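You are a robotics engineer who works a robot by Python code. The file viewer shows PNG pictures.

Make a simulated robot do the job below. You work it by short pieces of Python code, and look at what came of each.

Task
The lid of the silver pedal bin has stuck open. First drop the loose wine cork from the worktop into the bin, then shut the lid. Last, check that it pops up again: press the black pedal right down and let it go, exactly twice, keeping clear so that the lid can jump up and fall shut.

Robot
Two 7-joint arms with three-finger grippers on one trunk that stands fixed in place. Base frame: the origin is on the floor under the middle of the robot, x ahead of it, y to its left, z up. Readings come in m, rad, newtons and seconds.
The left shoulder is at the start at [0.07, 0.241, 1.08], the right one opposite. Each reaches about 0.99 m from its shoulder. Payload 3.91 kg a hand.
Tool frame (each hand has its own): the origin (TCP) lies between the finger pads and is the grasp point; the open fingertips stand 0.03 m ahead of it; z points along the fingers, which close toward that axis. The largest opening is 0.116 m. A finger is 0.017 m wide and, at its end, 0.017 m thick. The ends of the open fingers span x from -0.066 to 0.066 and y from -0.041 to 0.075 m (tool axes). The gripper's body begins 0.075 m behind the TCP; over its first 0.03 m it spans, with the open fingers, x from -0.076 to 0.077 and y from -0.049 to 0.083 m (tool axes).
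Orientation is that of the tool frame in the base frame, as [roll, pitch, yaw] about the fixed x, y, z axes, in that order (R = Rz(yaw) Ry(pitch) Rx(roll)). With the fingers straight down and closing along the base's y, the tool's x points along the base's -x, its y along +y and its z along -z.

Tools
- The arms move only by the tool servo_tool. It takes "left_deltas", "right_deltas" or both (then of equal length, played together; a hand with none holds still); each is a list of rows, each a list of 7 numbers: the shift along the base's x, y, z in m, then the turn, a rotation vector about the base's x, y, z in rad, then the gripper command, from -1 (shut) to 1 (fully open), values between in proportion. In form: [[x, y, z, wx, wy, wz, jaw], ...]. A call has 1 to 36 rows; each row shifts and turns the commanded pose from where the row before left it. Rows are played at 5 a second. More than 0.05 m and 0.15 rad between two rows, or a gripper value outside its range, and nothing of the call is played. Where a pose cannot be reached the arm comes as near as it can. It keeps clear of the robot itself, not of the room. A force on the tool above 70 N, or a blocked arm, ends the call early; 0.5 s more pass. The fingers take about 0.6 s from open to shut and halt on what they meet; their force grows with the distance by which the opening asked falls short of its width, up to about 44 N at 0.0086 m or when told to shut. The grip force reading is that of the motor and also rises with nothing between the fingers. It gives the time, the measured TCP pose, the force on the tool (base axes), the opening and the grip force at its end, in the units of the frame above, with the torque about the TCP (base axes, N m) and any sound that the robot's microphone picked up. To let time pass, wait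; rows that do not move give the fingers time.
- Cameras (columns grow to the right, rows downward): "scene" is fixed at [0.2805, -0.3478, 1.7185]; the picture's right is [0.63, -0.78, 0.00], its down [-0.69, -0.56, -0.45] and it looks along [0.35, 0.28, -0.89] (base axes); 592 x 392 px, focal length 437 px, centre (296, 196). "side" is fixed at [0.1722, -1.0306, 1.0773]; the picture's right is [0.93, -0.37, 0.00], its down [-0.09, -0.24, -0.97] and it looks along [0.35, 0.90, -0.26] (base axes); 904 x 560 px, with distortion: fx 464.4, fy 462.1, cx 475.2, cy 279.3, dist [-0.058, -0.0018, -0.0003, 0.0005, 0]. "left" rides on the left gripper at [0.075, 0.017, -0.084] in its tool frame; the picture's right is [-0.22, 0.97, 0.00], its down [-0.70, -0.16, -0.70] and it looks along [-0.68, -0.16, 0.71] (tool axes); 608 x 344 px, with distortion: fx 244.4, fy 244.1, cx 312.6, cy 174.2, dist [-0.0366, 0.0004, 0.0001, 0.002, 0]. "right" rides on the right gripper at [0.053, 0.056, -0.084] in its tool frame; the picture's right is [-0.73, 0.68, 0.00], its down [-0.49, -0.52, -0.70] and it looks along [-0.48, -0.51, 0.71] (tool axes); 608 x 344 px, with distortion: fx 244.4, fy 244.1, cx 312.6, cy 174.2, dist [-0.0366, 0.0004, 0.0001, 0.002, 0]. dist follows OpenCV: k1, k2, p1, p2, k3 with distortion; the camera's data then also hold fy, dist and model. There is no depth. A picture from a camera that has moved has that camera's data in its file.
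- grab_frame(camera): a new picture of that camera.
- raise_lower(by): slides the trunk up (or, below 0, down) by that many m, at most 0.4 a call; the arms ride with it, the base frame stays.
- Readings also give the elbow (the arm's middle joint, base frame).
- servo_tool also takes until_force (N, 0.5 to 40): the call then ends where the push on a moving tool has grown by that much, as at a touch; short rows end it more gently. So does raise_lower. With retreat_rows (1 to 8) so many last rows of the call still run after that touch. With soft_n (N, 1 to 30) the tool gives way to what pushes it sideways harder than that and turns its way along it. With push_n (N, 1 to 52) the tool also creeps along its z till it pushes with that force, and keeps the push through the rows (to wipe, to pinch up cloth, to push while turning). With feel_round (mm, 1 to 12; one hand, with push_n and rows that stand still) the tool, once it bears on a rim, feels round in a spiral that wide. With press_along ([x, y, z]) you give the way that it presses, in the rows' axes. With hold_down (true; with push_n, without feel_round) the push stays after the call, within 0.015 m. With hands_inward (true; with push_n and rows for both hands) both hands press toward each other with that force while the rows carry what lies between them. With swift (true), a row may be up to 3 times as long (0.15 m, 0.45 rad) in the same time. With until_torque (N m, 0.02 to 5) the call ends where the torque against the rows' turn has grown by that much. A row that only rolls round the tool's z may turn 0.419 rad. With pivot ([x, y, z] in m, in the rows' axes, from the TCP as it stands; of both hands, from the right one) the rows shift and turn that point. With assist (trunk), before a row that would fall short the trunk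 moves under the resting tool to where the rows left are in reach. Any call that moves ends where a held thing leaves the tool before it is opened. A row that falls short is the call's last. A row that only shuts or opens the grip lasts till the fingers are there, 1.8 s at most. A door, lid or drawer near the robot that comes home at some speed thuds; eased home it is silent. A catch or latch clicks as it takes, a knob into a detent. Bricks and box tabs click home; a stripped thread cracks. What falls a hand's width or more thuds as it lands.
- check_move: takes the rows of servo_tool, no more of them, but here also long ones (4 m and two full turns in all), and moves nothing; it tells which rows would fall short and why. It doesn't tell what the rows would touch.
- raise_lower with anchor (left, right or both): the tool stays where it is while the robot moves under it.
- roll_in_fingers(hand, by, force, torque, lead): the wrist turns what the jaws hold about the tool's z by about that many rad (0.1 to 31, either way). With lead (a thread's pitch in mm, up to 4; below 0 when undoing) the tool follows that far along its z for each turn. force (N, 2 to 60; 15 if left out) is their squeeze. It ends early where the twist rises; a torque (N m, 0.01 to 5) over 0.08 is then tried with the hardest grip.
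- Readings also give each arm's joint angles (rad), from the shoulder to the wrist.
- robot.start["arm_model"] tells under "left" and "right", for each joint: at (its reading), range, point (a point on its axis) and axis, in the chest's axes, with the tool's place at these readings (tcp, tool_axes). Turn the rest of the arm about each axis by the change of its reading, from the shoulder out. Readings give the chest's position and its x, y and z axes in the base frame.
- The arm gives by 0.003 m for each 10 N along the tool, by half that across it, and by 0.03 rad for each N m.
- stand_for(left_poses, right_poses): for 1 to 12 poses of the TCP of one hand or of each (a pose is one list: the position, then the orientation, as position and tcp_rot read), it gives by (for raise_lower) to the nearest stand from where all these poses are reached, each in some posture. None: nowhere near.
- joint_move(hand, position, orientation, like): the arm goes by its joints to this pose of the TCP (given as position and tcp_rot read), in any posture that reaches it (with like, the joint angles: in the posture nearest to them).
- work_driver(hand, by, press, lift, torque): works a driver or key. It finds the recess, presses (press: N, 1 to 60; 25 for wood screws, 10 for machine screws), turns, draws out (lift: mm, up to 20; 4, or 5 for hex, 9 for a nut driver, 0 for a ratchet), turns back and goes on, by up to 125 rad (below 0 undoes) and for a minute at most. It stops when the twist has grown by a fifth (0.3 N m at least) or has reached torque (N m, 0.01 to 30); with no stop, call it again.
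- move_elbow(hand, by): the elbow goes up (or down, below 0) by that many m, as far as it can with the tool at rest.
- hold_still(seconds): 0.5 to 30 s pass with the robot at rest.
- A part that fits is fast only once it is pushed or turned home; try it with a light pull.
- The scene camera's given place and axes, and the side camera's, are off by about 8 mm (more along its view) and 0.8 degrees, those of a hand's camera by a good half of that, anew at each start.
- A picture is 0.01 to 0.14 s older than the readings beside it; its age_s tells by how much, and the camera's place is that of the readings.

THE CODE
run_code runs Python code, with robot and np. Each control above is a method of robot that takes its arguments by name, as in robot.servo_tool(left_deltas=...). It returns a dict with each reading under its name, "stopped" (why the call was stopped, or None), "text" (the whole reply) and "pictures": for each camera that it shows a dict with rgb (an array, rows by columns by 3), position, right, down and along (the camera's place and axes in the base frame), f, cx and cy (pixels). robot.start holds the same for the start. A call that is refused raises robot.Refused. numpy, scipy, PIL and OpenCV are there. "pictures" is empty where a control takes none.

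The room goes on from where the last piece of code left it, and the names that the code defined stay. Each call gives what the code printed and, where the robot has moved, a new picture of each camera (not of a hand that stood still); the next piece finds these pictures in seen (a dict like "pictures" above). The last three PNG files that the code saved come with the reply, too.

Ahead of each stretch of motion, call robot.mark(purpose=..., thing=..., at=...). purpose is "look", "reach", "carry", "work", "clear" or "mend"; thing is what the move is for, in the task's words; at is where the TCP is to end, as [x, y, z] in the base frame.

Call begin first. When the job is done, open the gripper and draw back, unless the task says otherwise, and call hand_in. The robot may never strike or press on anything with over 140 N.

Request:
begin()

```text
The code runs in /workdir/runs/start0.
time_s: 0.0
left_position: [0.5644, 0.2916, 1.1315]
left_tcp_rot: [3.14, 0.0, -3.141]
left_wrist_force: [0.8, 1.0, 0.1]
left_torque: [0.02, 0.0, 0.0]
left_gripper_width: 0.1162
left_finger_force: 0.0
left_joint angles: [2.925, -0.014, -0.133, 1.637, 0.494, -1.534, 0.311]
left_elbow: [0.1812, 0.2391, 1.4336]
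right_position: [0.5013, -0.1149, 1.2325]
right_tcp_rot: [-3.141, -0.003, 3.14]
right_wrist_force: [-0.1, 0.3, 1.6]
right_torque: [-0.01, -0.02, 0.03]
right_gripper_width: 0.1163
right_finger_force: 0.1
right_joint angles: [2.583, 0.545, 1.183, 1.569, 1.611, 2.225, -2.993]
right_elbow: [0.256, -0.4052, 1.3545]
trunk travel left (down, up): [-0.617, 0.223]
chest position: [0.0047, 0.0003, 1.0807]
chest axes: [[1.0, 0.0, -0.0035], [0.0, 1.0, 0.0001], [0.0035, -0.0001, 1.0]]
at 0 s; pictures: scene, right, left, side
```

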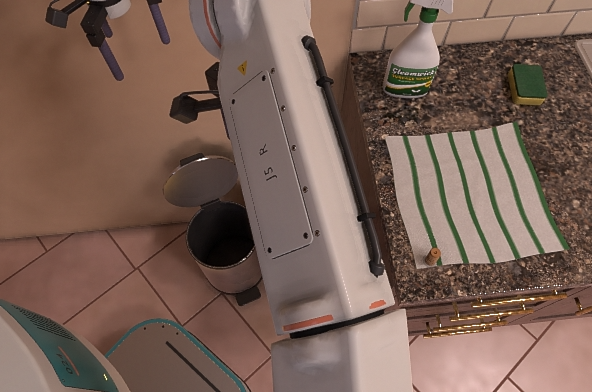

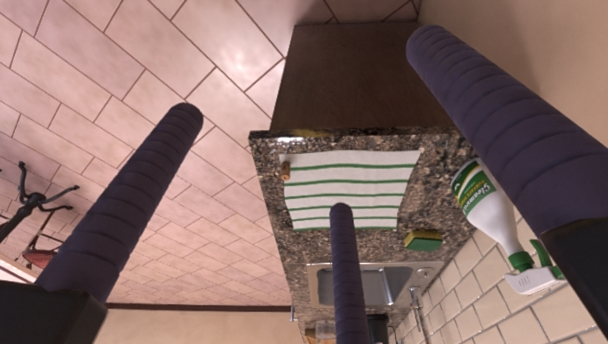

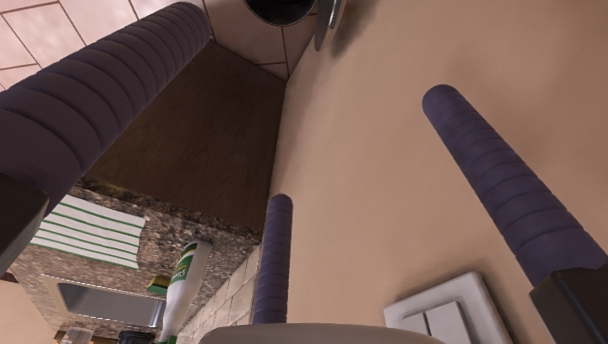

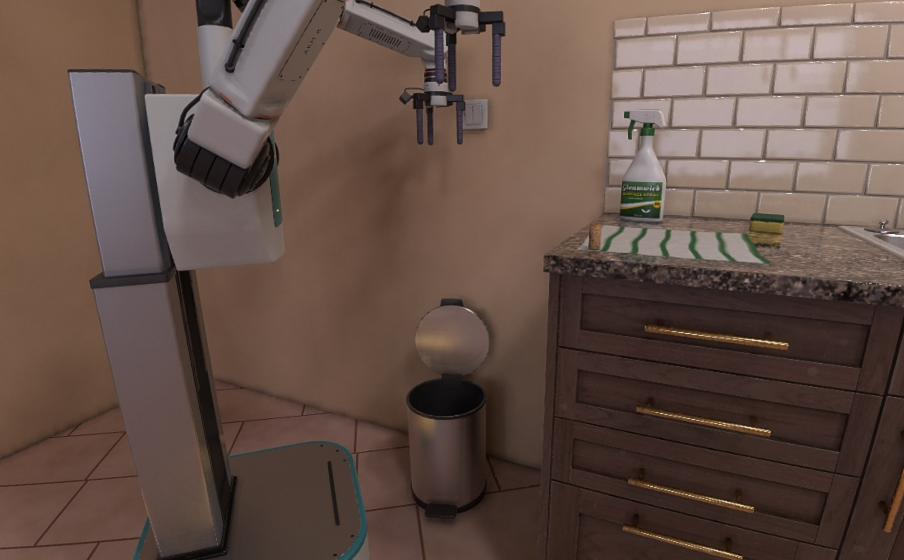

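```python
import cv2, json
from PIL import Image
from scipy.spatial.transform import Rotation as R
S=robot.start
print(S.keys())
for k,v in S['pictures'].items():
    print(k,{a:(b if a!='rgb' else b.shape) for a,b in v.items()})
print(S['arm_model'])
def crop(p,box,scale,name):
    im=Image.fromarray(p['rgb']).crop(box)
    im=im.resize((int(im.width*scale),int(im.height*scale)),Image.BICUBIC)
    im.save(name)
P=S['pictures']
crop(P['scene'],(140,130,300,320),5,'a.png')
crop(P['side'],(380,280,520,540),4,'b.png')
crop(P['scene'],(380,210,480,310),8,'c.png')
```

```text
dict_keys(['stopped', 'text', 'time_s', 'left_position', 'left_tcp_rot', 'left_wrist_force', 'left_torque', 'left_gripper_width', 'left_finger_force', 'left_joint angles', 'left_elbow', 'right_position', 'right_tcp_rot', 'right_wrist_force', 'right_torque', 'right_gripper_width', 'right_finger_force', 'right_joint angles', 'right_elbow', 'trunk travel left (down, up)', 'chest position', 'chest axes', 'pictures', 'arm_model'])
scene {'position': array([ 0.2805, -0.3478,  1.7185]), 'right': array([ 0.6298, -0.7768,  0.    ]), 'down': array([-0.6927, -0.5616, -0.4525]), 'along': array([ 0.3515,  0.285 , -0.8918]), 'f': 437.2, 'cx': 296.0, 'cy': 196.0, 'age_s': 0.038, 'rgb': (392, 592, 3)}
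right {'position': array([ 0.4488, -0.0587,  1.3168]), 'right': array([ 7.304e-01,  6.830e-01, -7.000e-04]), 'down': array([ 0.4899, -0.523 ,  0.6974]), 'along': array([ 0.476 , -0.5097, -0.7167]), 'f': 244.4, 'cx': 312.6, 'cy': 174.2, 'fy': 244.1, 'dist': array([-0.0366,  0.0004,  0.0001,  0.002 ,  0.    ]), 'model': 'radial', 'age_s': 0.044, 'rgb': (344, 608, 3)}
left {'position': array([0.4908, 0.3091, 1.2166]), 'right': array([ 2.234e-01,  9.747e-01, -5.000e-04]), 'down': array([ 0.6972, -0.1594,  0.6989]), 'along': array([ 0.6812, -0.1565, -0.7152]), 'f': 244.4, 'cx': 312.6, 'cy': 174.2, 'fy': 244.1, 'dist': array([-0.0366,  0.0004,  0.0001,  0.002 ,  0.    ]), 'model': 'radial', 'age_s': 0.04, 'rgb': (344, 608, 3)}
side {'position': array([ 0.1722, -1.0306,  1.0773]), 'right': array([ 0.9301, -0.3674,  0.    ]), 'down': array([-0.0946, -0.2396, -0.9663]), 'along': array([ 0.355 ,  0.8987, -0.2576]), 'f': 464.4, 'cx': 475.2, 'cy': 279.3, 'fy': 462.1, 'dist': array([-0.058 , -0.0018, -0.0003,  0.0005,  0.    ]), 'model': 'radial', 'age_s': 0.027, 'rgb': (560, 904, 3)}
{'left': {'at': [2.92552, -0.01449, -0.13299, 1.63677, 0.4941, -1.53467, 0.31015], 'range': [[-1.15192, 2.96706], [-0.40143, 2.56563], [-2.56563, 2.56563], [0.03491, 2.51327], [-2.86234, 2.86234], [-2.86234, 2.86234], [-3.00197, 3.00197]], 'point': [[0.0663, 0.1652, 0.0006], [0.0663, 0.2411, 0.0006], [0.0897, 0.2395, 0.1091], [0.1759, 0.24, 0.3556], [0.3038, 0.2564, 0.353], [0.5565, 0.2918, 0.2811], [0.5568, 0.2918, 0.2261]], 'axis': [[0.0, -1.0, 0.0001], [-0.9775, 0.0, 0.2111], [-0.2111, 0.0145, -0.9774], [-0.1265, 0.9911, 0.042], [-0.9532, -0.1332, 0.2713], [-0.2676, -0.8245, 0.4985], [-0.0064, 0.0, 1.0]], 'slides': [False, False, False, False, False, False, False], 'tcp': [0.5579, 0.2918, 0.0561], 'tool_axes':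 [[-1.0, 0.0002, -0.0064], [0.0002, 1.0, 0.0], [0.0064, 0.0, -1.0]]}, 'right': {'at': [2.58239, 0.54472, 1.18316, 1.5687, 1.61146, 2.22442, -2.99272], 'range': [[-1.15192, 2.96706], [-0.40143, 2.56563], [-2.56563, 2.56563], [0.03491, 2.51327], [-2.86234, 2.86234], [-2.86234, 2.86234], [-3.00197, 3.00197]], 'point': [[0.0663, -0.165, 0.0006], [0.0663, -0.2409, 0.0006], [0.1164, -0.2984, 0.0813], [0.252, -0.4069, 0.2763], [0.3384, -0.3252, 0.3261], [0.4909, -0.1155, 0.3816], [0.4912, -0.1155, 0.3266]], 'axis': [[0.0, -1.0, 0.0001], [0.8495, 0.0, -0.5276], [0.4513, -0.5181, 0.7266], [-0.6831, 0.3234, 0.6548], [0.5752, 0.7907, 0.2095], [-0.1258, 0.8566, -0.5004], [0.0057, 0.0006, -1.0]], 'slides': [False, False, False, False, False, False, False], 'tcp': [0.4921, -0.1154, 0.1566], 'tool_axes': [[-1.0, -0.0001, -0.0057], [-0.0001, 1.0, 0.0006], [0.0057, 0.0006, -1.0]]}}
at 0 s; pictures: a.png, b.png, c.png
```

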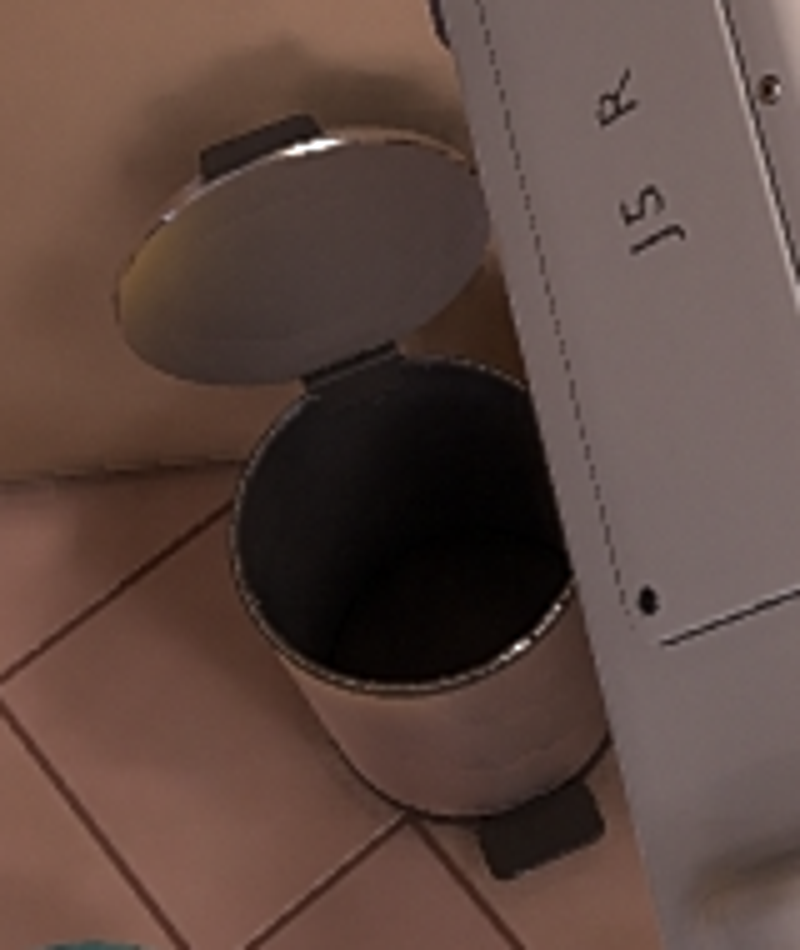

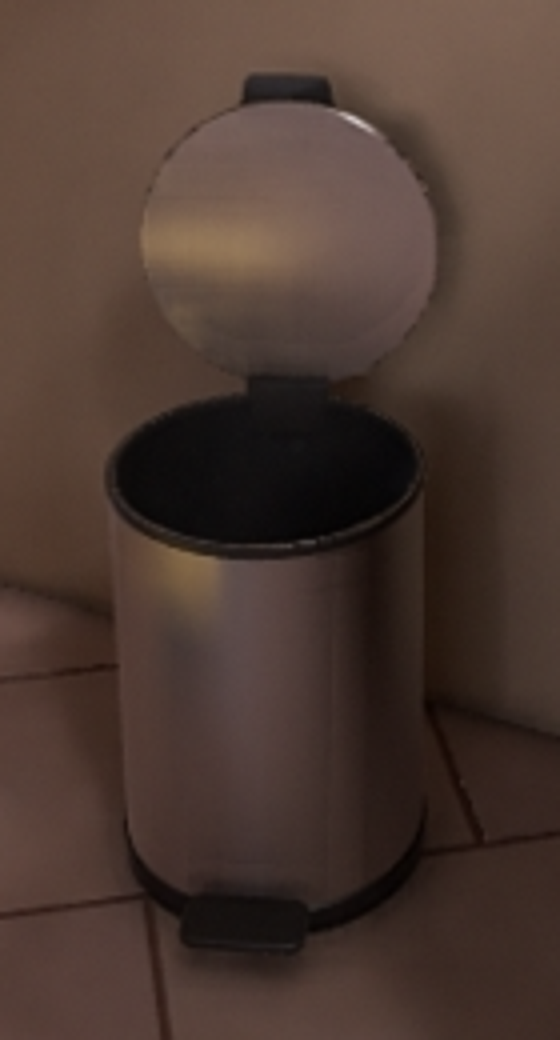

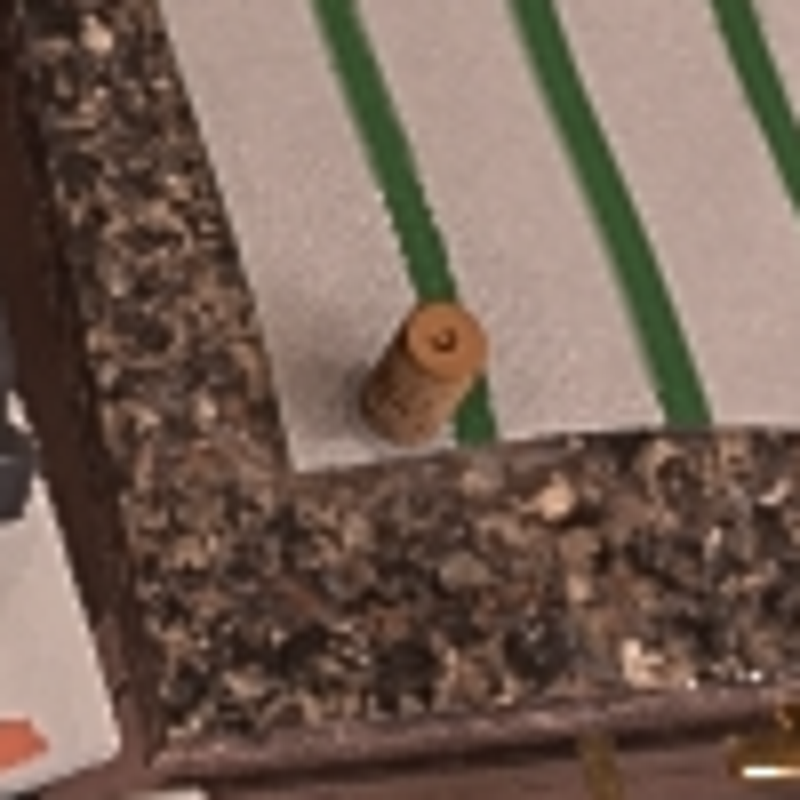

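```python
def ray(p,u,v):
    if 'dist' in p:
        K=np.array([[p['f'],0,p['cx']],[0,p['fy'],p['cy']],[0,0,1.]])
        x,y=cv2.undistortPoints(np.array([[[u,v]]],float),K,np.array(p['dist']))[0,0]
    else:
        x=(u-p['cx'])/p['f']; y=(v-p['cy'])/p['f']
    d=x*np.array(p['right'])+y*np.array(p['down'])+np.array(p['along'])
    return np.array(p['position']),d/np.linalg.norm(d)
def proj(p,X):
    X=np.atleast_2d(X)-np.array(p['position'])
    c=np.stack([X@p['right'],X@p['down'],X@p['along']],1)
    x=c[:,0]/c[:,2];y=c[:,1]/c[:,2]
    if 'dist' in p:
        k1,k2,p1,p2,k3=p['dist'];r2=x*x+y*y
        f=1+k1*r2+k2*r2**2+k3*r2**3
        x,y=x*f+2*p1*x*y+p2*(r2+2*x*x), y*f+p1*(r2+2*y*y)+2*p2*x*y
    return np.stack([p['f']*x+p['cx'],p.get('fy',p['f'])*y+p['cy']],1)
def tri(*obs):
    A=np.zeros((3,3));b=np.zeros(3);rs=[]
    for p,u,v in obs:
        o,d=ray(p,u,v);M=np.eye(3)-np.outer(d,d);A+=M;b+=M@o;rs.append((o,M))
    X=np.linalg.solve(A,b)
    return X.round(4),[round(float(np.linalg.norm(M@(X-o))),4) for o,M in rs]
def onz(p,u,v,z):
    o,d=ray(p,u,v);return (o+d*(z-o[2])/d[2]).round(4)
sc=P['scene'];sd=P['side']
def A(x,y): return (sc,140+x/5-.5,130+y/5-.5)
def B(x,y): return (sd,380+x/4-.5,280+y/4-.5)
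print('tab top', tri(A(257,132),B(288,76)))
print('tab L', tri(A(200,150),B(245,76)))
print('tab R', tri(A(312,113),B(331,78)))
print('hinge top', tri(A(349,358),B(288,377)))
print('ped FL', tri(A(497,880),B(180,942)))
print('ped FR', tri(A(606,835),B(306,948)))
print('ped BL', tri(A(478,820),B(186,898)))
print('ped BR', tri(A(586,781),B(306,902)))
print('rim c', tri(A(412,522),B(266,470)))
crop(sd,(560,200,640,280),10,'a.png')
crop(P['right'],(240,120,340,220),8,'b.png')
crop(P['left'],(220,0,380,80),6,'c.png')
```

```text
tab top (array([0.62  , 0.3186, 0.6345]), [0.0034, 0.0034])
tab L (array([0.5903, 0.3368, 0.6327]), [0.0028, 0.0028])
tab R (array([0.6504, 0.3033, 0.6337]), [0.004, 0.004])
hinge top (array([0.6092, 0.2964, 0.3811]), [0.0029, 0.0029])
ped FL (array([0.44  , 0.0559, 0.066 ]), [0.0021, 0.0021])
ped FR (array([0.5193, 0.0129, 0.0705]), [0.0049, 0.0049])
ped BL (array([0.4608, 0.099 , 0.0647]), [0.0018, 0.0018])
ped BR (array([0.5368, 0.0519, 0.0748]), [0.0013, 0.0013])
rim c (array([0.5531, 0.187 , 0.3633]), [0.0038, 0.0038])
at 0 s; pictures: a.png, b.png, c.png
```

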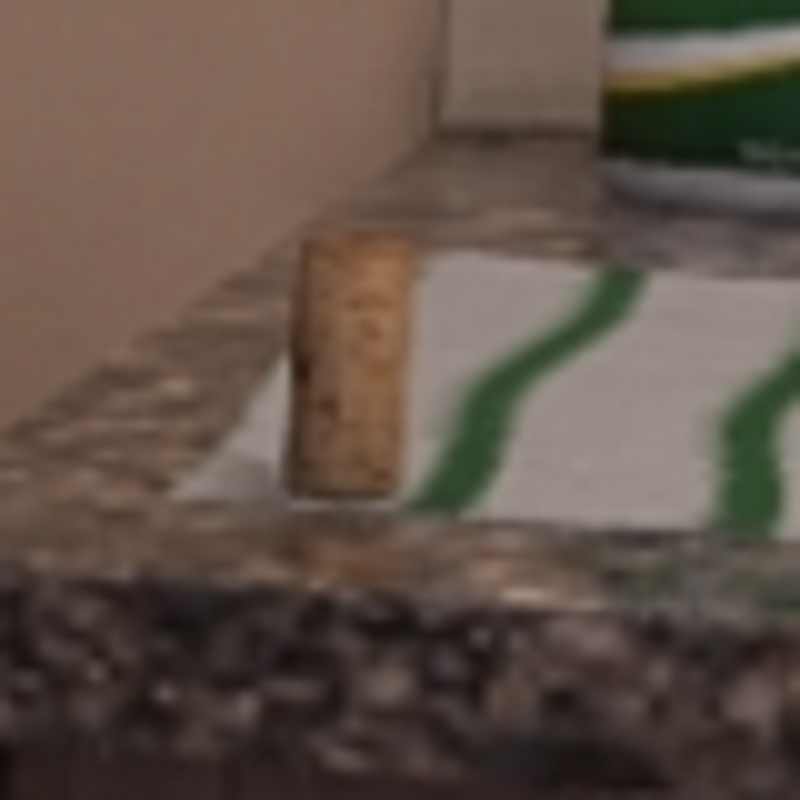

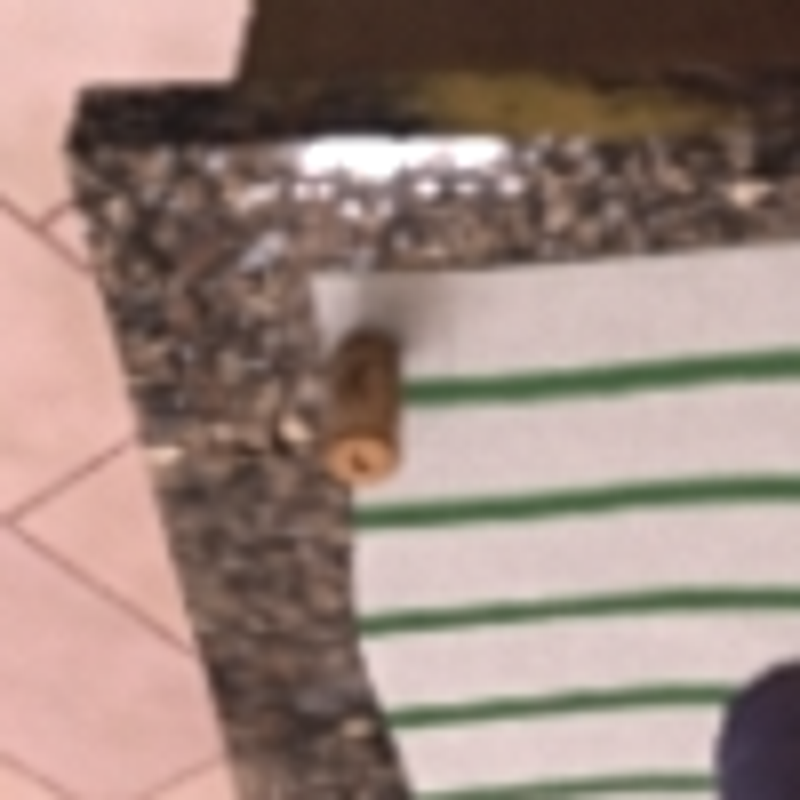

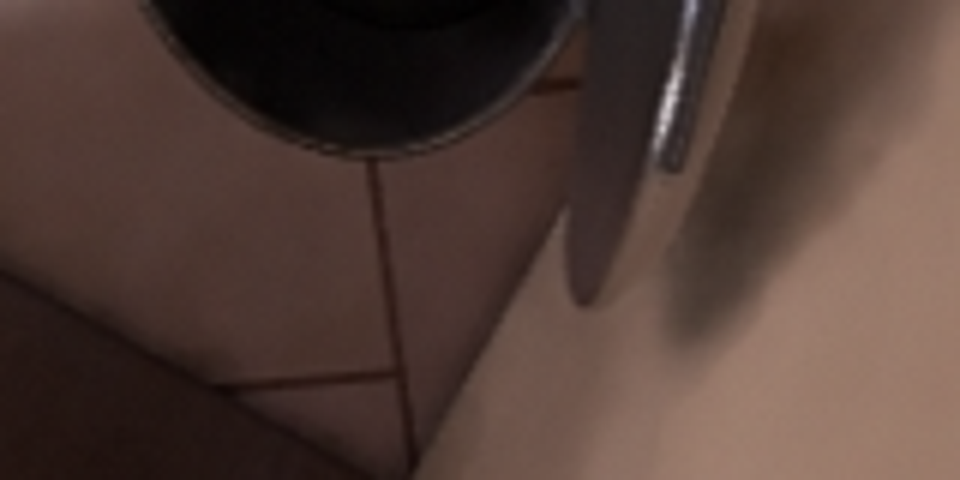

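```python
rc=P['right'];lc=P['left']
o1=(sc,380+447/8,210+338/8);o2=(sd,560+358/10-.5,200+242/10-.5);o3=(rc,240+363/8-.5,120+458/8-.5)
print('cork top',tri(o1,o2),tri(o1,o3),tri(o2,o3),tri(o1,o2,o3))
b1=(sc,380+402/8,210+405/8);b2=(sd,560+343/10-.5,200+490/10-.5);b3=(rc,240+368/8-.5,120+358/8-.5)
print('cork bot',tri(b1,b2),tri(b1,b3),tri(b2,b3),tri(b1,b2,b3))
print('corner',tri((sc,380+160/8,210+752/8),(sd,544,256),(rc,240+70/8,120+150/8)))
print('towel corner',tri((sc,380+295/8,210+472/8),(sd,560+17,200+49.3),(rc,240+312/8,120+275/8)))
print('wall/worktop',tri((sc,351,53),(sd,603.5,213)))
print('wall floor',onz(sc,0,240,0),onz(sc,186,223,0),onz(sd,490,457,0),onz(sd,540,470,0),onz(sd,380,422,0),onz(sd,230,381,0), onz(lc,288,79,0),onz(lc,314,35,0))
print('cab floor',onz(rc,296,24,0),onz(rc,418,21,0),onz(lc,255,64,0))
for uv in [(320,442),(345,447),(356,460),(366,520),(366,540),(232,455)]:
    print(uv,onz(sd,*uv,0.2),onz(sd,*uv,0.25),onz(sd,*uv,0.3))
for uv in [(155,319),(180,322),(245,380),(110,345)]:
    print(uv,onz(sc,*uv,0.2),onz(sc,*uv,0.25),onz(sc,*uv,0.3))
print('slot',tri((sc,167,342),(sd,331,462)))
crop(sd,(120,400,420,560),4,'a.png')
crop(sc,(80,290,300,392),5,'b.png')
```

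```text
cork top (array([ 0.6488, -0.3767,  0.9663]), [0.001, 0.001]) (array([ 0.6628, -0.3773,  0.9355]), [0.0, 0.0]) (array([ 0.6551, -0.3621,  0.9605]), [0.0061, 0.0061]) (array([ 0.6532, -0.3696,  0.959 ]), [0.007, 0.0067, 0.0092])
cork bot (array([ 0.648 , -0.3785,  0.9237]), [0.0007, 0.0007]) (array([ 0.6616, -0.3792,  0.8934]), [0.0002, 0.0002]) (array([ 0.6543, -0.3646,  0.9181]), [0.0048, 0.0048]) (array([ 0.6524, -0.3717,  0.9169]), [0.0069, 0.0056, 0.0081])
corner (array([ 0.5523, -0.3723,  0.911 ]), [0.0088, 0.0063, 0.0084])
towel corner (array([ 0.6244, -0.3606,  0.915 ]), [0.0075, 0.0062, 0.0084])
wall/worktop (array([0.9846, 0.0484, 0.9234]), [0.0013, 0.0013])
wall floor [0.0154 1.0353 0.    ] [0.5613 0.4851 0.    ] [0.765  0.3214 0.    ] [0.9002 0.1865 0.    ] [0.429  0.7052 0.    ] [-0.2087  1.3356  0.    ] [0.9639 0.0718 0.    ] [0.7951 0.2444 0.    ]
cab floor [ 0.5849 -0.3223  0.    ] [0.995  0.0829 0.    ] [ 0.8551 -0.0633  0.    ]
(320, 442) [0.1803 0.3337 0.2   ] [0.1799 0.256  0.25  ] [0.1794 0.1782 0.3   ]
(345, 447) [0.2522 0.2789 0.2   ] [0.2476 0.2043 0.25  ] [0.243  0.1296 0.3   ]
(356, 460) [0.2754 0.2008 0.2   ] [0.2695 0.1306 0.25  ] [0.2636 0.0604 0.3   ]
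(366, 520) [ 0.2646 -0.0533  0.2   ] [ 0.2593 -0.109   0.25  ] [ 0.254  -0.1647  0.3   ]
(366, 540) [ 0.2541 -0.1181  0.2   ] [ 0.2494 -0.1701  0.25  ] [ 0.2447 -0.2221  0.3   ]
(232, 455) [-0.0801  0.3543  0.2   ] [-0.0657  0.2754  0.25  ] [-0.0513  0.1965  0.3   ]
(155, 319) [0.2112 0.2147 0.2   ] [0.2135 0.1962 0.25  ] [0.2158 0.1777 0.3   ]
(180, 322) [0.2579 0.1413 0.2   ] [0.2586 0.1252 0.25  ] [0.2594 0.1091 0.3   ]
(245, 380) [ 0.2616 -0.1524  0.2   ] [ 0.2622 -0.1588  0.25  ] [ 0.2628 -0.1653  0.3   ]
(110, 345) [0.0591 0.2678 0.2   ] [0.0664 0.2476 0.25  ] [0.0737 0.2273 0.3   ]
slot (array([0.1956, 0.1015, 0.282 ]), [0.0055, 0.0055])
at 0 s; pictures: a.png, b.png
```

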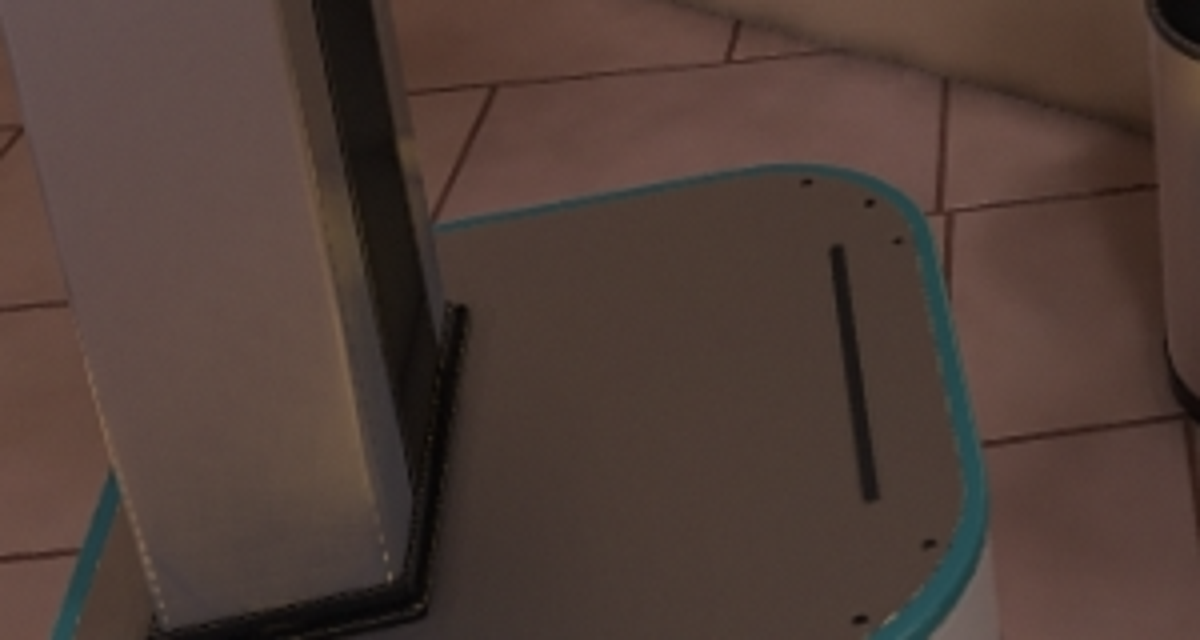

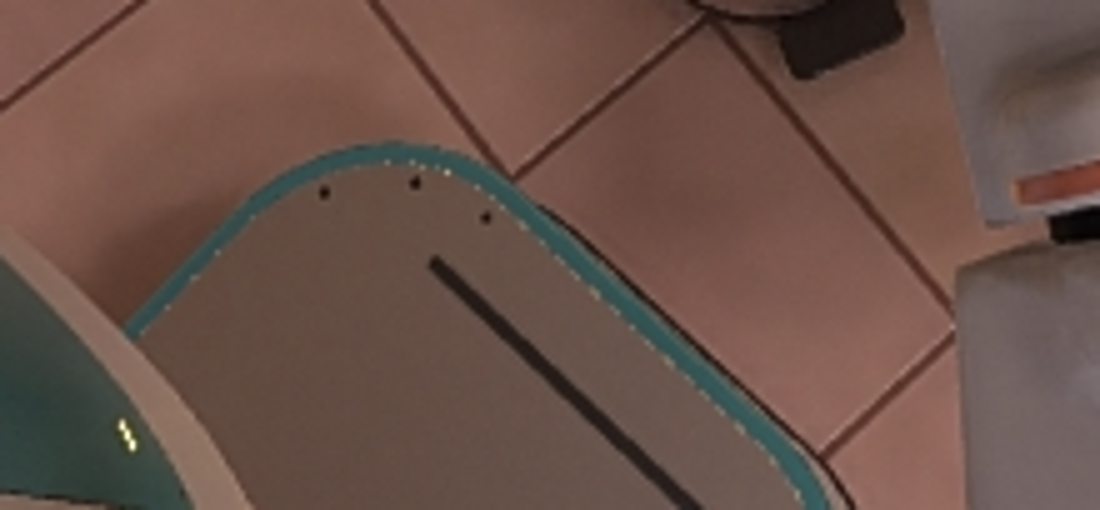

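```python
crop(sd,(385,0,525,155),6,'a.png')
crop(sc,(40,0,240,135),5,'b.png')
crop(rc,(0,0,608,344),2,'c.png')
```

```text
at 0 s; pictures: a.png, b.png, c.png
```

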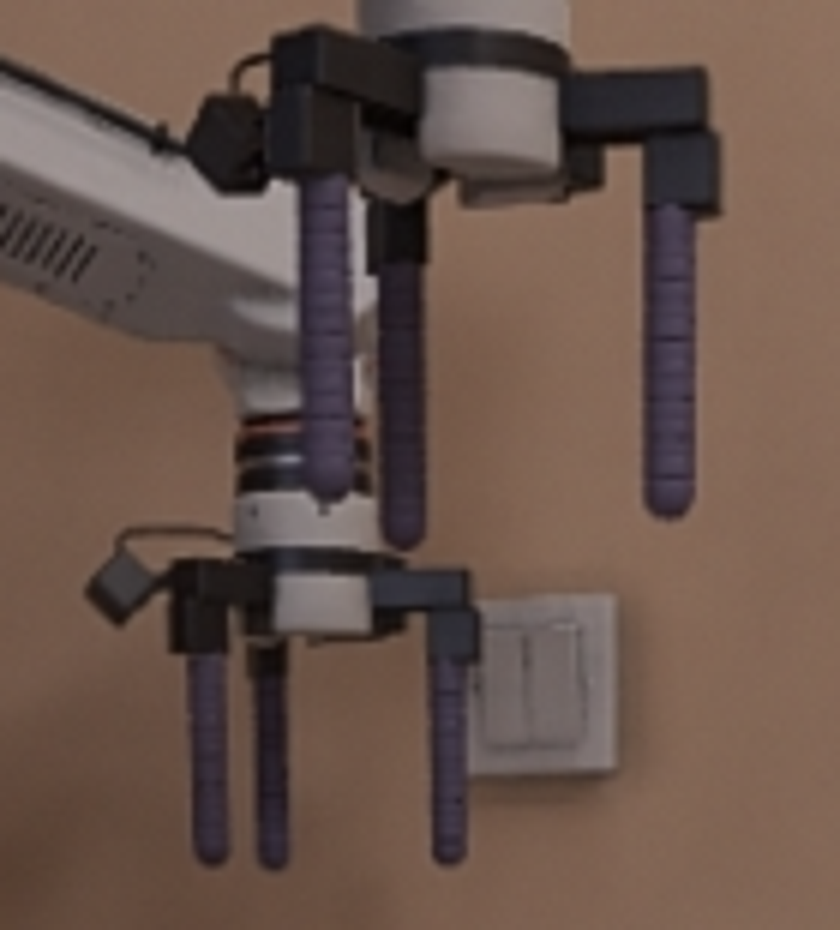

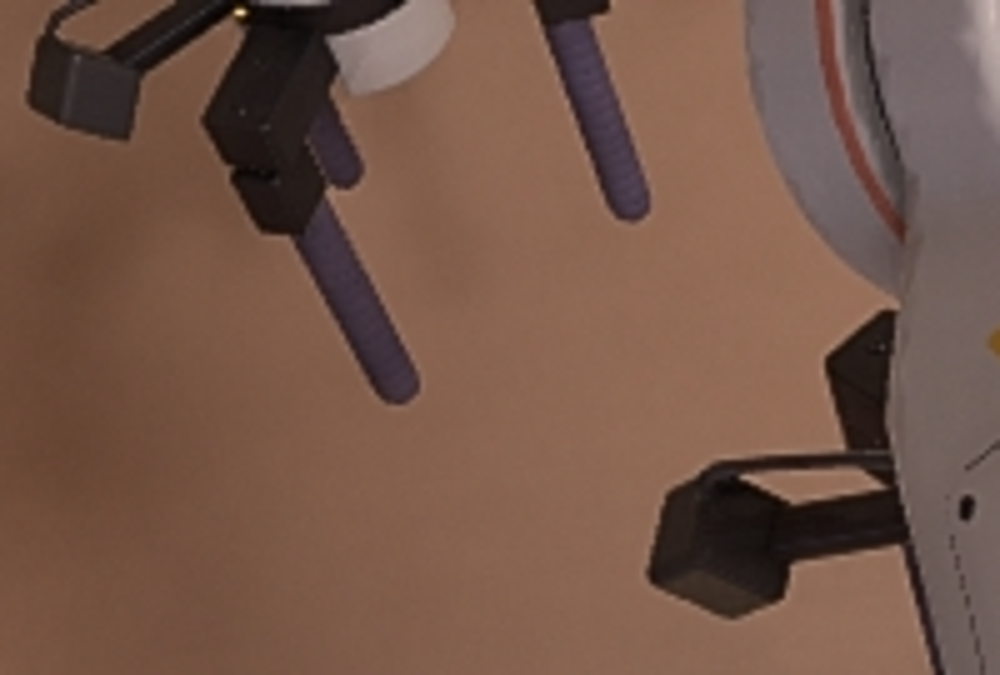

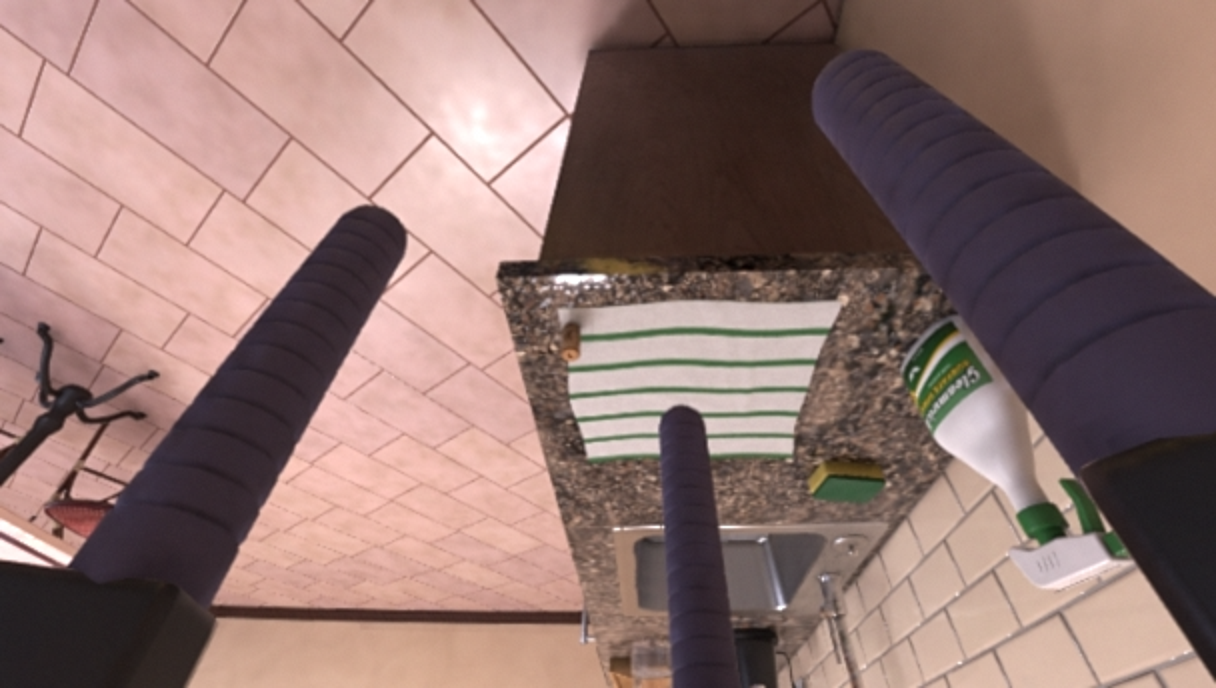

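```python
def pose(r,h): return np.array(r[h+'_position']), R.from_euler('xyz',r[h+'_tcp_rot']).as_matrix()
def tips(p,Rm,w=0.1162,zz=0.0215):
    rr=w/2+0.0085
    return np.array([p+Rm@np.array([rr*np.cos(a),rr*np.sin(a),zz]) for a in np.radians([90,-30,210])])
TL=tips(*pose(S,'left'));TR=tips(*pose(S,'right'))
print('side L',(proj(sd,TL)+.5-[385,0])*6); print('side R',(proj(sd,TR)+.5-[385,0])*6)
print('scene L',(proj(sc,TL)-[40,0])*5)
print('right',(proj(rc,TR)+.5)*2); print('left',proj(lc,TL))
AM=S['arm_model']
def fk(h,q,chest):
    m=AM[h];Rt=np.eye(3);t=np.zeros(3);pts=[];axs=[]
    for i in range(7):
        a=np.array(m['axis'][i]);a=a/np.linalg.norm(a);p=np.array(m['point'][i])
        pts.append(Rt@p+t);axs.append(Rt@a)
        Ri=R.from_rotvec(a*(q[i]-m['at'][i])).as_matrix()
        t=t+Rt@(p-Ri@p);Rt=Rt@Ri
    return Rt@np.array(m['tcp'])+t+chest, Rt@np.array(m['tool_axes']).T, np.array(pts)+chest, np.array(axs)
ch=np.array(S['chest position'])
for h in ['left','right']:
    p,Rm,pts,ax=fk(h,AM[h]['at'],ch);print(p,Rm.round(3),pts.round(3))
crop(sd,(330,400,560,560),5,'a.png')
crop(sc,(0,200,300,392),4,'b.png')
crop(lc,(0,0,608,344),2,'c.png')
```

```text
side L [[251.9204488  875.7402593 ]
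 [189.80802201 870.51344941]
 [427.63728815 872.05121129]]
side R [[387.90791607 553.25834214]
 [312.75006173 503.08952759]
 [653.68377658 523.52367736]]
scene L [[322.03535354 156.35043105]
 [377.1590738  370.27923978]
 [610.92812207 190.72479364]]
right [[855.50676852  80.99364375]
 [363.63655059 230.09007099]
 [680.30060082 424.78447552]]
left [[443.98424648 111.15853178]
 [197.59988451  35.42759046]
 [284.42831798 209.40488655]]
[0.5626 0.2921 1.1368] [[-1.     0.     0.006]
 [ 0.     1.     0.   ]
 [-0.006  0.    -1.   ]] [[0.071 0.166 1.081]
 [0.071 0.241 1.081]
 [0.094 0.24  1.19 ]
 [0.181 0.24  1.436]
 [0.308 0.257 1.434]
 [0.561 0.292 1.362]
 [0.562 0.292 1.307]]
[ 0.4968 -0.1151  1.2373] [[-1.    -0.     0.006]
 [-0.     1.     0.001]
 [-0.006  0.001 -1.   ]] [[ 0.071 -0.165  1.081]
 [ 0.071 -0.241  1.081]
 [ 0.121 -0.298  1.162]
 [ 0.257 -0.407  1.357]
 [ 0.343 -0.325  1.407]
 [ 0.496 -0.115  1.462]
 [ 0.496 -0.115  1.407]]
at 0 s; pictures: a.png, b.png, c.png
```

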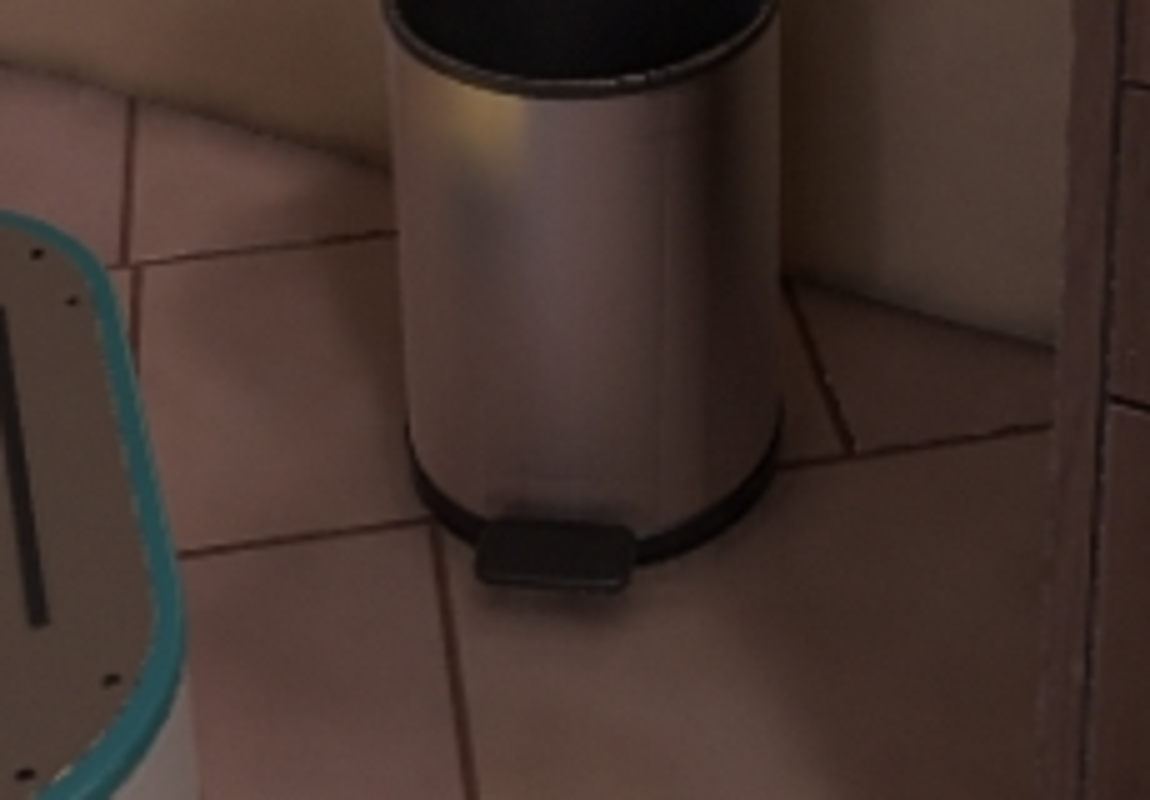

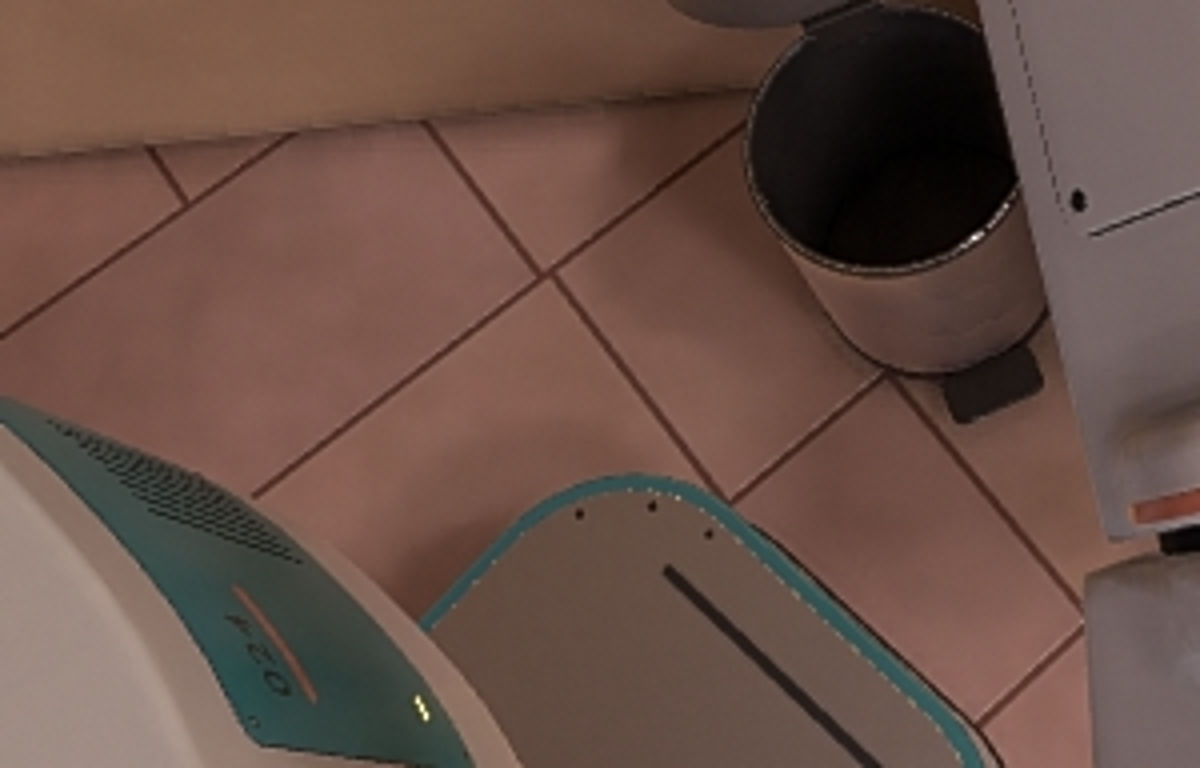

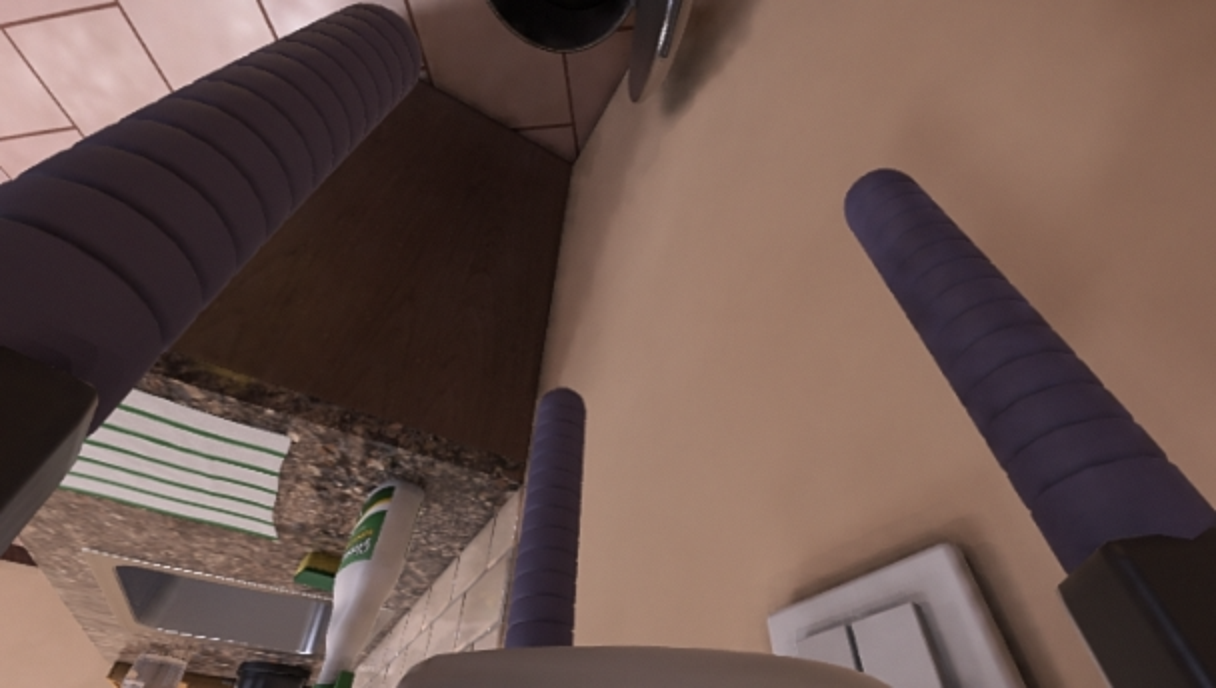

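```python
from scipy.optimize import least_squares
CAMS=['scene','side','right','left']
def corr(p,c):
    M=np.stack([p['right'],p['down'],p['along']],1)
    M=R.from_matrix(M).as_matrix()
    M2=M@R.from_rotvec(c[3:6]).as_matrix()
    q=dict(p);q['position']=np.array(p['position'])+M@c[:3];q['right'],q['down'],q['along']=M2.T
    return q
OBS=[];KN={};FLOOR=set()
def add(name,cam,pic,u,v,s=0.6): OBS.append((name,cam,pic,u,v,s))
for i in range(3): KN['L%d'%i]=TL[i];KN['R%d'%i]=TR[i]
for n,(x,y) in zip(['L0','L1','L2','R0','R1','R2'],[(273,853),(210,848),(449,848),(403,528),(326,479),(669,496)]): add(n,'side',sd,385+x/6,y/6)
for n,(x,y) in zip(['L0','L1','L2'],[(344,170),(396,381),(630,201)]): add(n,'scene',sc,40+x/5,y/5)
for n,(x,y) in zip(['R0','R1','R2'],[(860,98),(371,241),(682,427)]): add(n,'right',rc,x/2,y/2,2)
for n,(x,y) in zip(['L0','L1','L2'],[(883,207),(372,52),(562,411)]): add(n,'left',lc,x/2,y/2,2.5)
for n,a,b in [('f1',(126,265),(541,277)),('f2',(138,263),(553,270)),('f3',(434,520),(889,373)),('f4',(133,99),(425,121))]:
    add(n,'side',sd,330+a[0]/5,400+a[1]/5);add(n,'scene',sc,b[0]/4,200+b[1]/4);FLOOR.add(n)
for n,a,b in [('s1',(807,182),(324,192)),('s2',(870,203),(415,183)),('s3',(897,241),(486,217))]:
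    add(n,'side',sd,120+a[0]/4,400+a[1]/4);add(n,'scene',sc,80+b[0]/5,290+b[1]/5)
add('ct','scene',sc,380+447/8,210+338/8);add('ct','side',sd,560+358/10,200+242/10);add('ct','right',rc,240+363/8,120+458/8)
add('cb','scene',sc,380+402/8,210+405/8,1);add('cb','side',sd,560+343/10,200+490/10,1);add('cb','right',rc,240+368/8,120+358/8,1)
add('t1','scene',sc,380+295/8,210+472/8);add('t1','side',sd,577,249.3,1);add('t1','right',rc,240+312/8,120+275/8)
add('t2','scene',sc,385,136,1);add('t2','right',rc,421,150,1);add('t2','left',lc,145,217.5,1)
add('t3','scene',sc,519,121,1);add('t3','right',rc,396.5,229.5,1);add('t3','left',lc,137.5,269,1)
add('t4','scene',sc,570,250,1.5);add('t4','right',rc,294,230.5,1.5);add('t4','side',sd,770,265,1.5)
add('wc','right',rc,418.5,21.5,1);add('wc','left',lc,287,81.5,1);FLOOR.add('wc')
for n,a,b in [('tabL',(200,150),(245,76)),('tabR',(312,113),(331,78)),('hinge',(349,358),(288,377)),('pFL',(497,880),(180,942)),('pFR',(606,835),(306,948)),('pBL',(478,820),(186,898)),('pBR',(586,781),(306,902))]:
    add(n,'scene',sc,140+a[0]/5,130+a[1]/5,1.2);add(n,'side',sd,380+b[0]/4,280+b[1]/4,1.2)
add('tabR','left',lc,220+672/6,172/6,1.5)
def BA(verbose=True):
    names=sorted({o[0] for o in OBS}-set(KN))
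    x0=[np.zeros(24)]+[tri(*[(o[2],o[3],o[4]) for o in OBS if o[0]==n])[0] for n in names]
    x0=np.concatenate(x0)
    def res(x,split=False):
        C={c:x[6*i:6*i+6] for i,c in enumerate(CAMS)}
        X=dict(KN);X.update({n:x[24+3*i:27+3*i] for i,n in enumerate(names)})
        cache={};r=[]
        for n,cam,pic,u,v,s in OBS:
            if id(pic) not in cache: cache[id(pic)]=corr(pic,C[cam])
            r+=list((proj(cache[id(pic)],X[n])[0]-[u,v])/s)
        if split: return C,X,np.array(r).reshape(-1,2)
        for c in CAMS:
            k=1 if c in('scene','side') else 0.55
            r+=list(C[c][:3]/(k*np.array([.005,.005,.009])))+list(C[c][3:]/(k*0.009))
        r+=[X[n][2]/0.001 for n in FLOOR]
        return np.array(r)
    s=least_squares(res,x0,loss='soft_l1',f_scale=2,x_scale=0.01)
    C,X,r=res(s.x,True)
    if verbose:
        for c in C: print(c,C[c].round(4))
        for n in names: print(n,X[n].round(4))
        print([(o[0],o[1],(e*o[5]).round(1)) for o,e in zip(OBS,r) if np.linalg.norm(e)>1.5])
    return C,X
C,X=BA()
```

```text
scene [ 0.0012 -0.006   0.006  -0.0014 -0.012   0.0008]
side [ 0.0019  0.0022  0.0011 -0.0052 -0.0113  0.0053]
right [-0.0008 -0.0028 -0.002  -0.0048 -0.0051 -0.0029]
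left [ 0.002   0.0018  0.0028 -0.0057  0.0054  0.0026]
cb [ 0.6502 -0.3665  0.9132]
ct [ 0.6512 -0.3644  0.9557]
f1 [ 2.774e-01  5.170e-01 -1.000e-04]
f2 [ 0.2881  0.5141 -0.    ]
f3 [ 0.4286  0.1743 -0.    ]
f4 [ 0.313   0.7446 -0.    ]
hinge [0.6042 0.3216 0.3579]
pBL [0.4515 0.1235 0.0331]
pBR [0.5299 0.0751 0.0439]
pFL [0.4313 0.0789 0.0352]
pFR [0.5131 0.0349 0.0399]
s1 [0.1654 0.2118 0.2599]
s2 [0.2066 0.1701 0.2597]
s3 [0.2205 0.1186 0.2598]
t1 [ 0.6212 -0.3553  0.912 ]
t2 [ 0.8344 -0.1387  0.9113]
t3 [ 1.0572 -0.3483  0.9109]
t4 [ 0.837  -0.5623  0.911 ]
tabL [0.5865 0.3603 0.6152]
tabR [0.6456 0.3232 0.618 ]
wc [0.9908 0.0727 0.    ]
[]
at 0 s; pictures: none, as the robot has not moved
```

```python
scc=corr(sc,C['scene']);sdc=corr(sd,C['side']);lcc=corr(lc,C['left']);rcc=corr(rc,C['right'])
rimA=[(232,540),(243,600),(280,650),(340,686),(400,695),(470,682),(540,640),(575,598),(250,455),(290,405),(440,355),(500,370)]
rimB=[(105,482),(120,445),(170,410),(230,394),(360,400),(410,428),(427,465),(410,505),(350,542),(260,556),(180,546),(125,518)]
rimL=[(140,0),(200,80),(280,138),(380,161),(460,140),(540,85)]
ob=[(scc,140+x/5,130+y/5) for x,y in rimA]+[(sdc,380+x/4,280+y/4) for x,y in rimB]+[(lcc,220+x/6,y/6) for x,y in rimL]
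th=np.linspace(0,2*np.pi,2000)
def circ(c,r,e1,e2): return c+r*(np.outer(np.cos(th),e1)+np.outer(np.sin(th),e2))
def f(x):
    pts=circ(x[:3],x[3],[1,0,0],[0,1,0])
    return [np.min(np.linalg.norm(proj(p,pts)-[u,v],axis=1)) for p,u,v in ob]
s=least_squares(f,[.547,.21,.34,.125],x_scale=.01,diff_step=1e-3);print(s.x,s.fun.round(1));rim=s.x
lidA=[(115,310),(135,245),(200,180),(260,150),(340,130),(420,132),(470,160),(488,230),(450,300),(400,338),(290,380),(220,385),(150,365)]
lidB=[(141,245),(155,175),(200,120),(285,99),(360,120),(415,170),(438,250),(415,325),(360,372),(215,365),(165,315)]
lidL=[(583,305),(566,250),(580,120),(588,40)]
ob2=[(scc,140+x/5,130+y/5) for x,y in lidA]+[(sdc,380+x/4,280+y/4) for x,y in lidB]+[(lcc,220+x/6,y/6) for x,y in lidL]
def lidc(x):
    b=np.array([np.cos(x[4]),np.sin(x[4]),0]);e1=np.array([b[1],-b[0],0]);e2=np.cos(x[5])*np.array([0,0,1.])+np.sin(x[5])*b
    return circ(x[:3],x[3],e1,e2)
def f2(x):
    pts=lidc(x)
    return [np.min(np.linalg.norm(proj(p,pts)-[u,v],axis=1)) for p,u,v in ob2]
s=least_squares(f2,[.61,.33,.48,.125,1.07,.1],x_scale=[.01,.01,.01,.01,.05,.05],diff_step=1e-3);print(s.x,np.degrees(s.x[4:]),s.fun.round(1));lid=s.x
W=np.array([onz(scc,0,240,0),onz(scc,186,222.5,0),onz(sdc,330+790/5,400+278/5,0),onz(sdc,330+1055/5,400+350/5,0),onz(sdc,330+133/5,400+97/5,0),X['wc']]);print(W,W[:,0]+W[:,1])
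print('switch',tri((sdc,385+615/6,595/6),(lcc,769/2,617/2)),tri((sdc,385+615/6,772/6),(lcc,769/2,617/2)),tri((sdc,385+470/6,775/6),(lcc,950/2,546/2)))
print('corner',tri((scc,380+160/8,210+752/8),(sdc,544,256),(rcc,240+70/8,120+150/8)))
print('cab floor',onz(rcc,296,24.5,0))
```

```text
[0.54981274 0.20784439 0.34501137 0.12509256] [0.3 0.  0.3 0.3 0.5 0.7 0.6 0.4 0.5 0.4 0.6 1.  0.3 0.1 0.2 0.2 0.6 0.2
 0.5 0.2 0.6 0.6 0.6 0.5 0.5 0.4 0.6 0.6 0.3 0.2]
[0.60925562 0.32973148 0.47587406 0.12448443 1.10032895 0.1049211 ] [63.044205    6.01153596] [0.3 0.3 0.  0.1 0.3 1.  0.5 1.  0.7 0.8 0.6 0.1 0.5 0.1 0.2 0.4 0.6 0.7
 0.2 0.1 0.3 0.3 0.4 0.1 0.5 1.  0.  0.7]
[[2.00000000e-04 1.05980000e+00 0.00000000e+00]
 [5.52300000e-01 5.06300000e-01 0.00000000e+00]
 [7.34900000e-01 3.22100000e-01 0.00000000e+00]
 [8.76200000e-01 1.77000000e-01 0.00000000e+00]
 [3.13600000e-01 7.47500000e-01 0.00000000e+00]
 [9.90840926e-01 7.27396799e-02 2.94003079e-05]] [1.06       1.0586     1.057      1.0532     1.0611     1.06358061]
switch (array([0.7148, 0.3103, 1.1948]), [0.04, 0.04]) (array([0.7333, 0.3204, 1.1493]), [0.0002, 0.0002]) (array([0.6773, 0.3818, 1.1493]), [0.0014, 0.0014])
corner (array([ 0.5493, -0.3671,  0.9085]), [0.0032, 0.001, 0.0023])
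cab floor [ 0.582  -0.3322  0.    ]
at 0 s; pictures: none, as the robot has not moved
```

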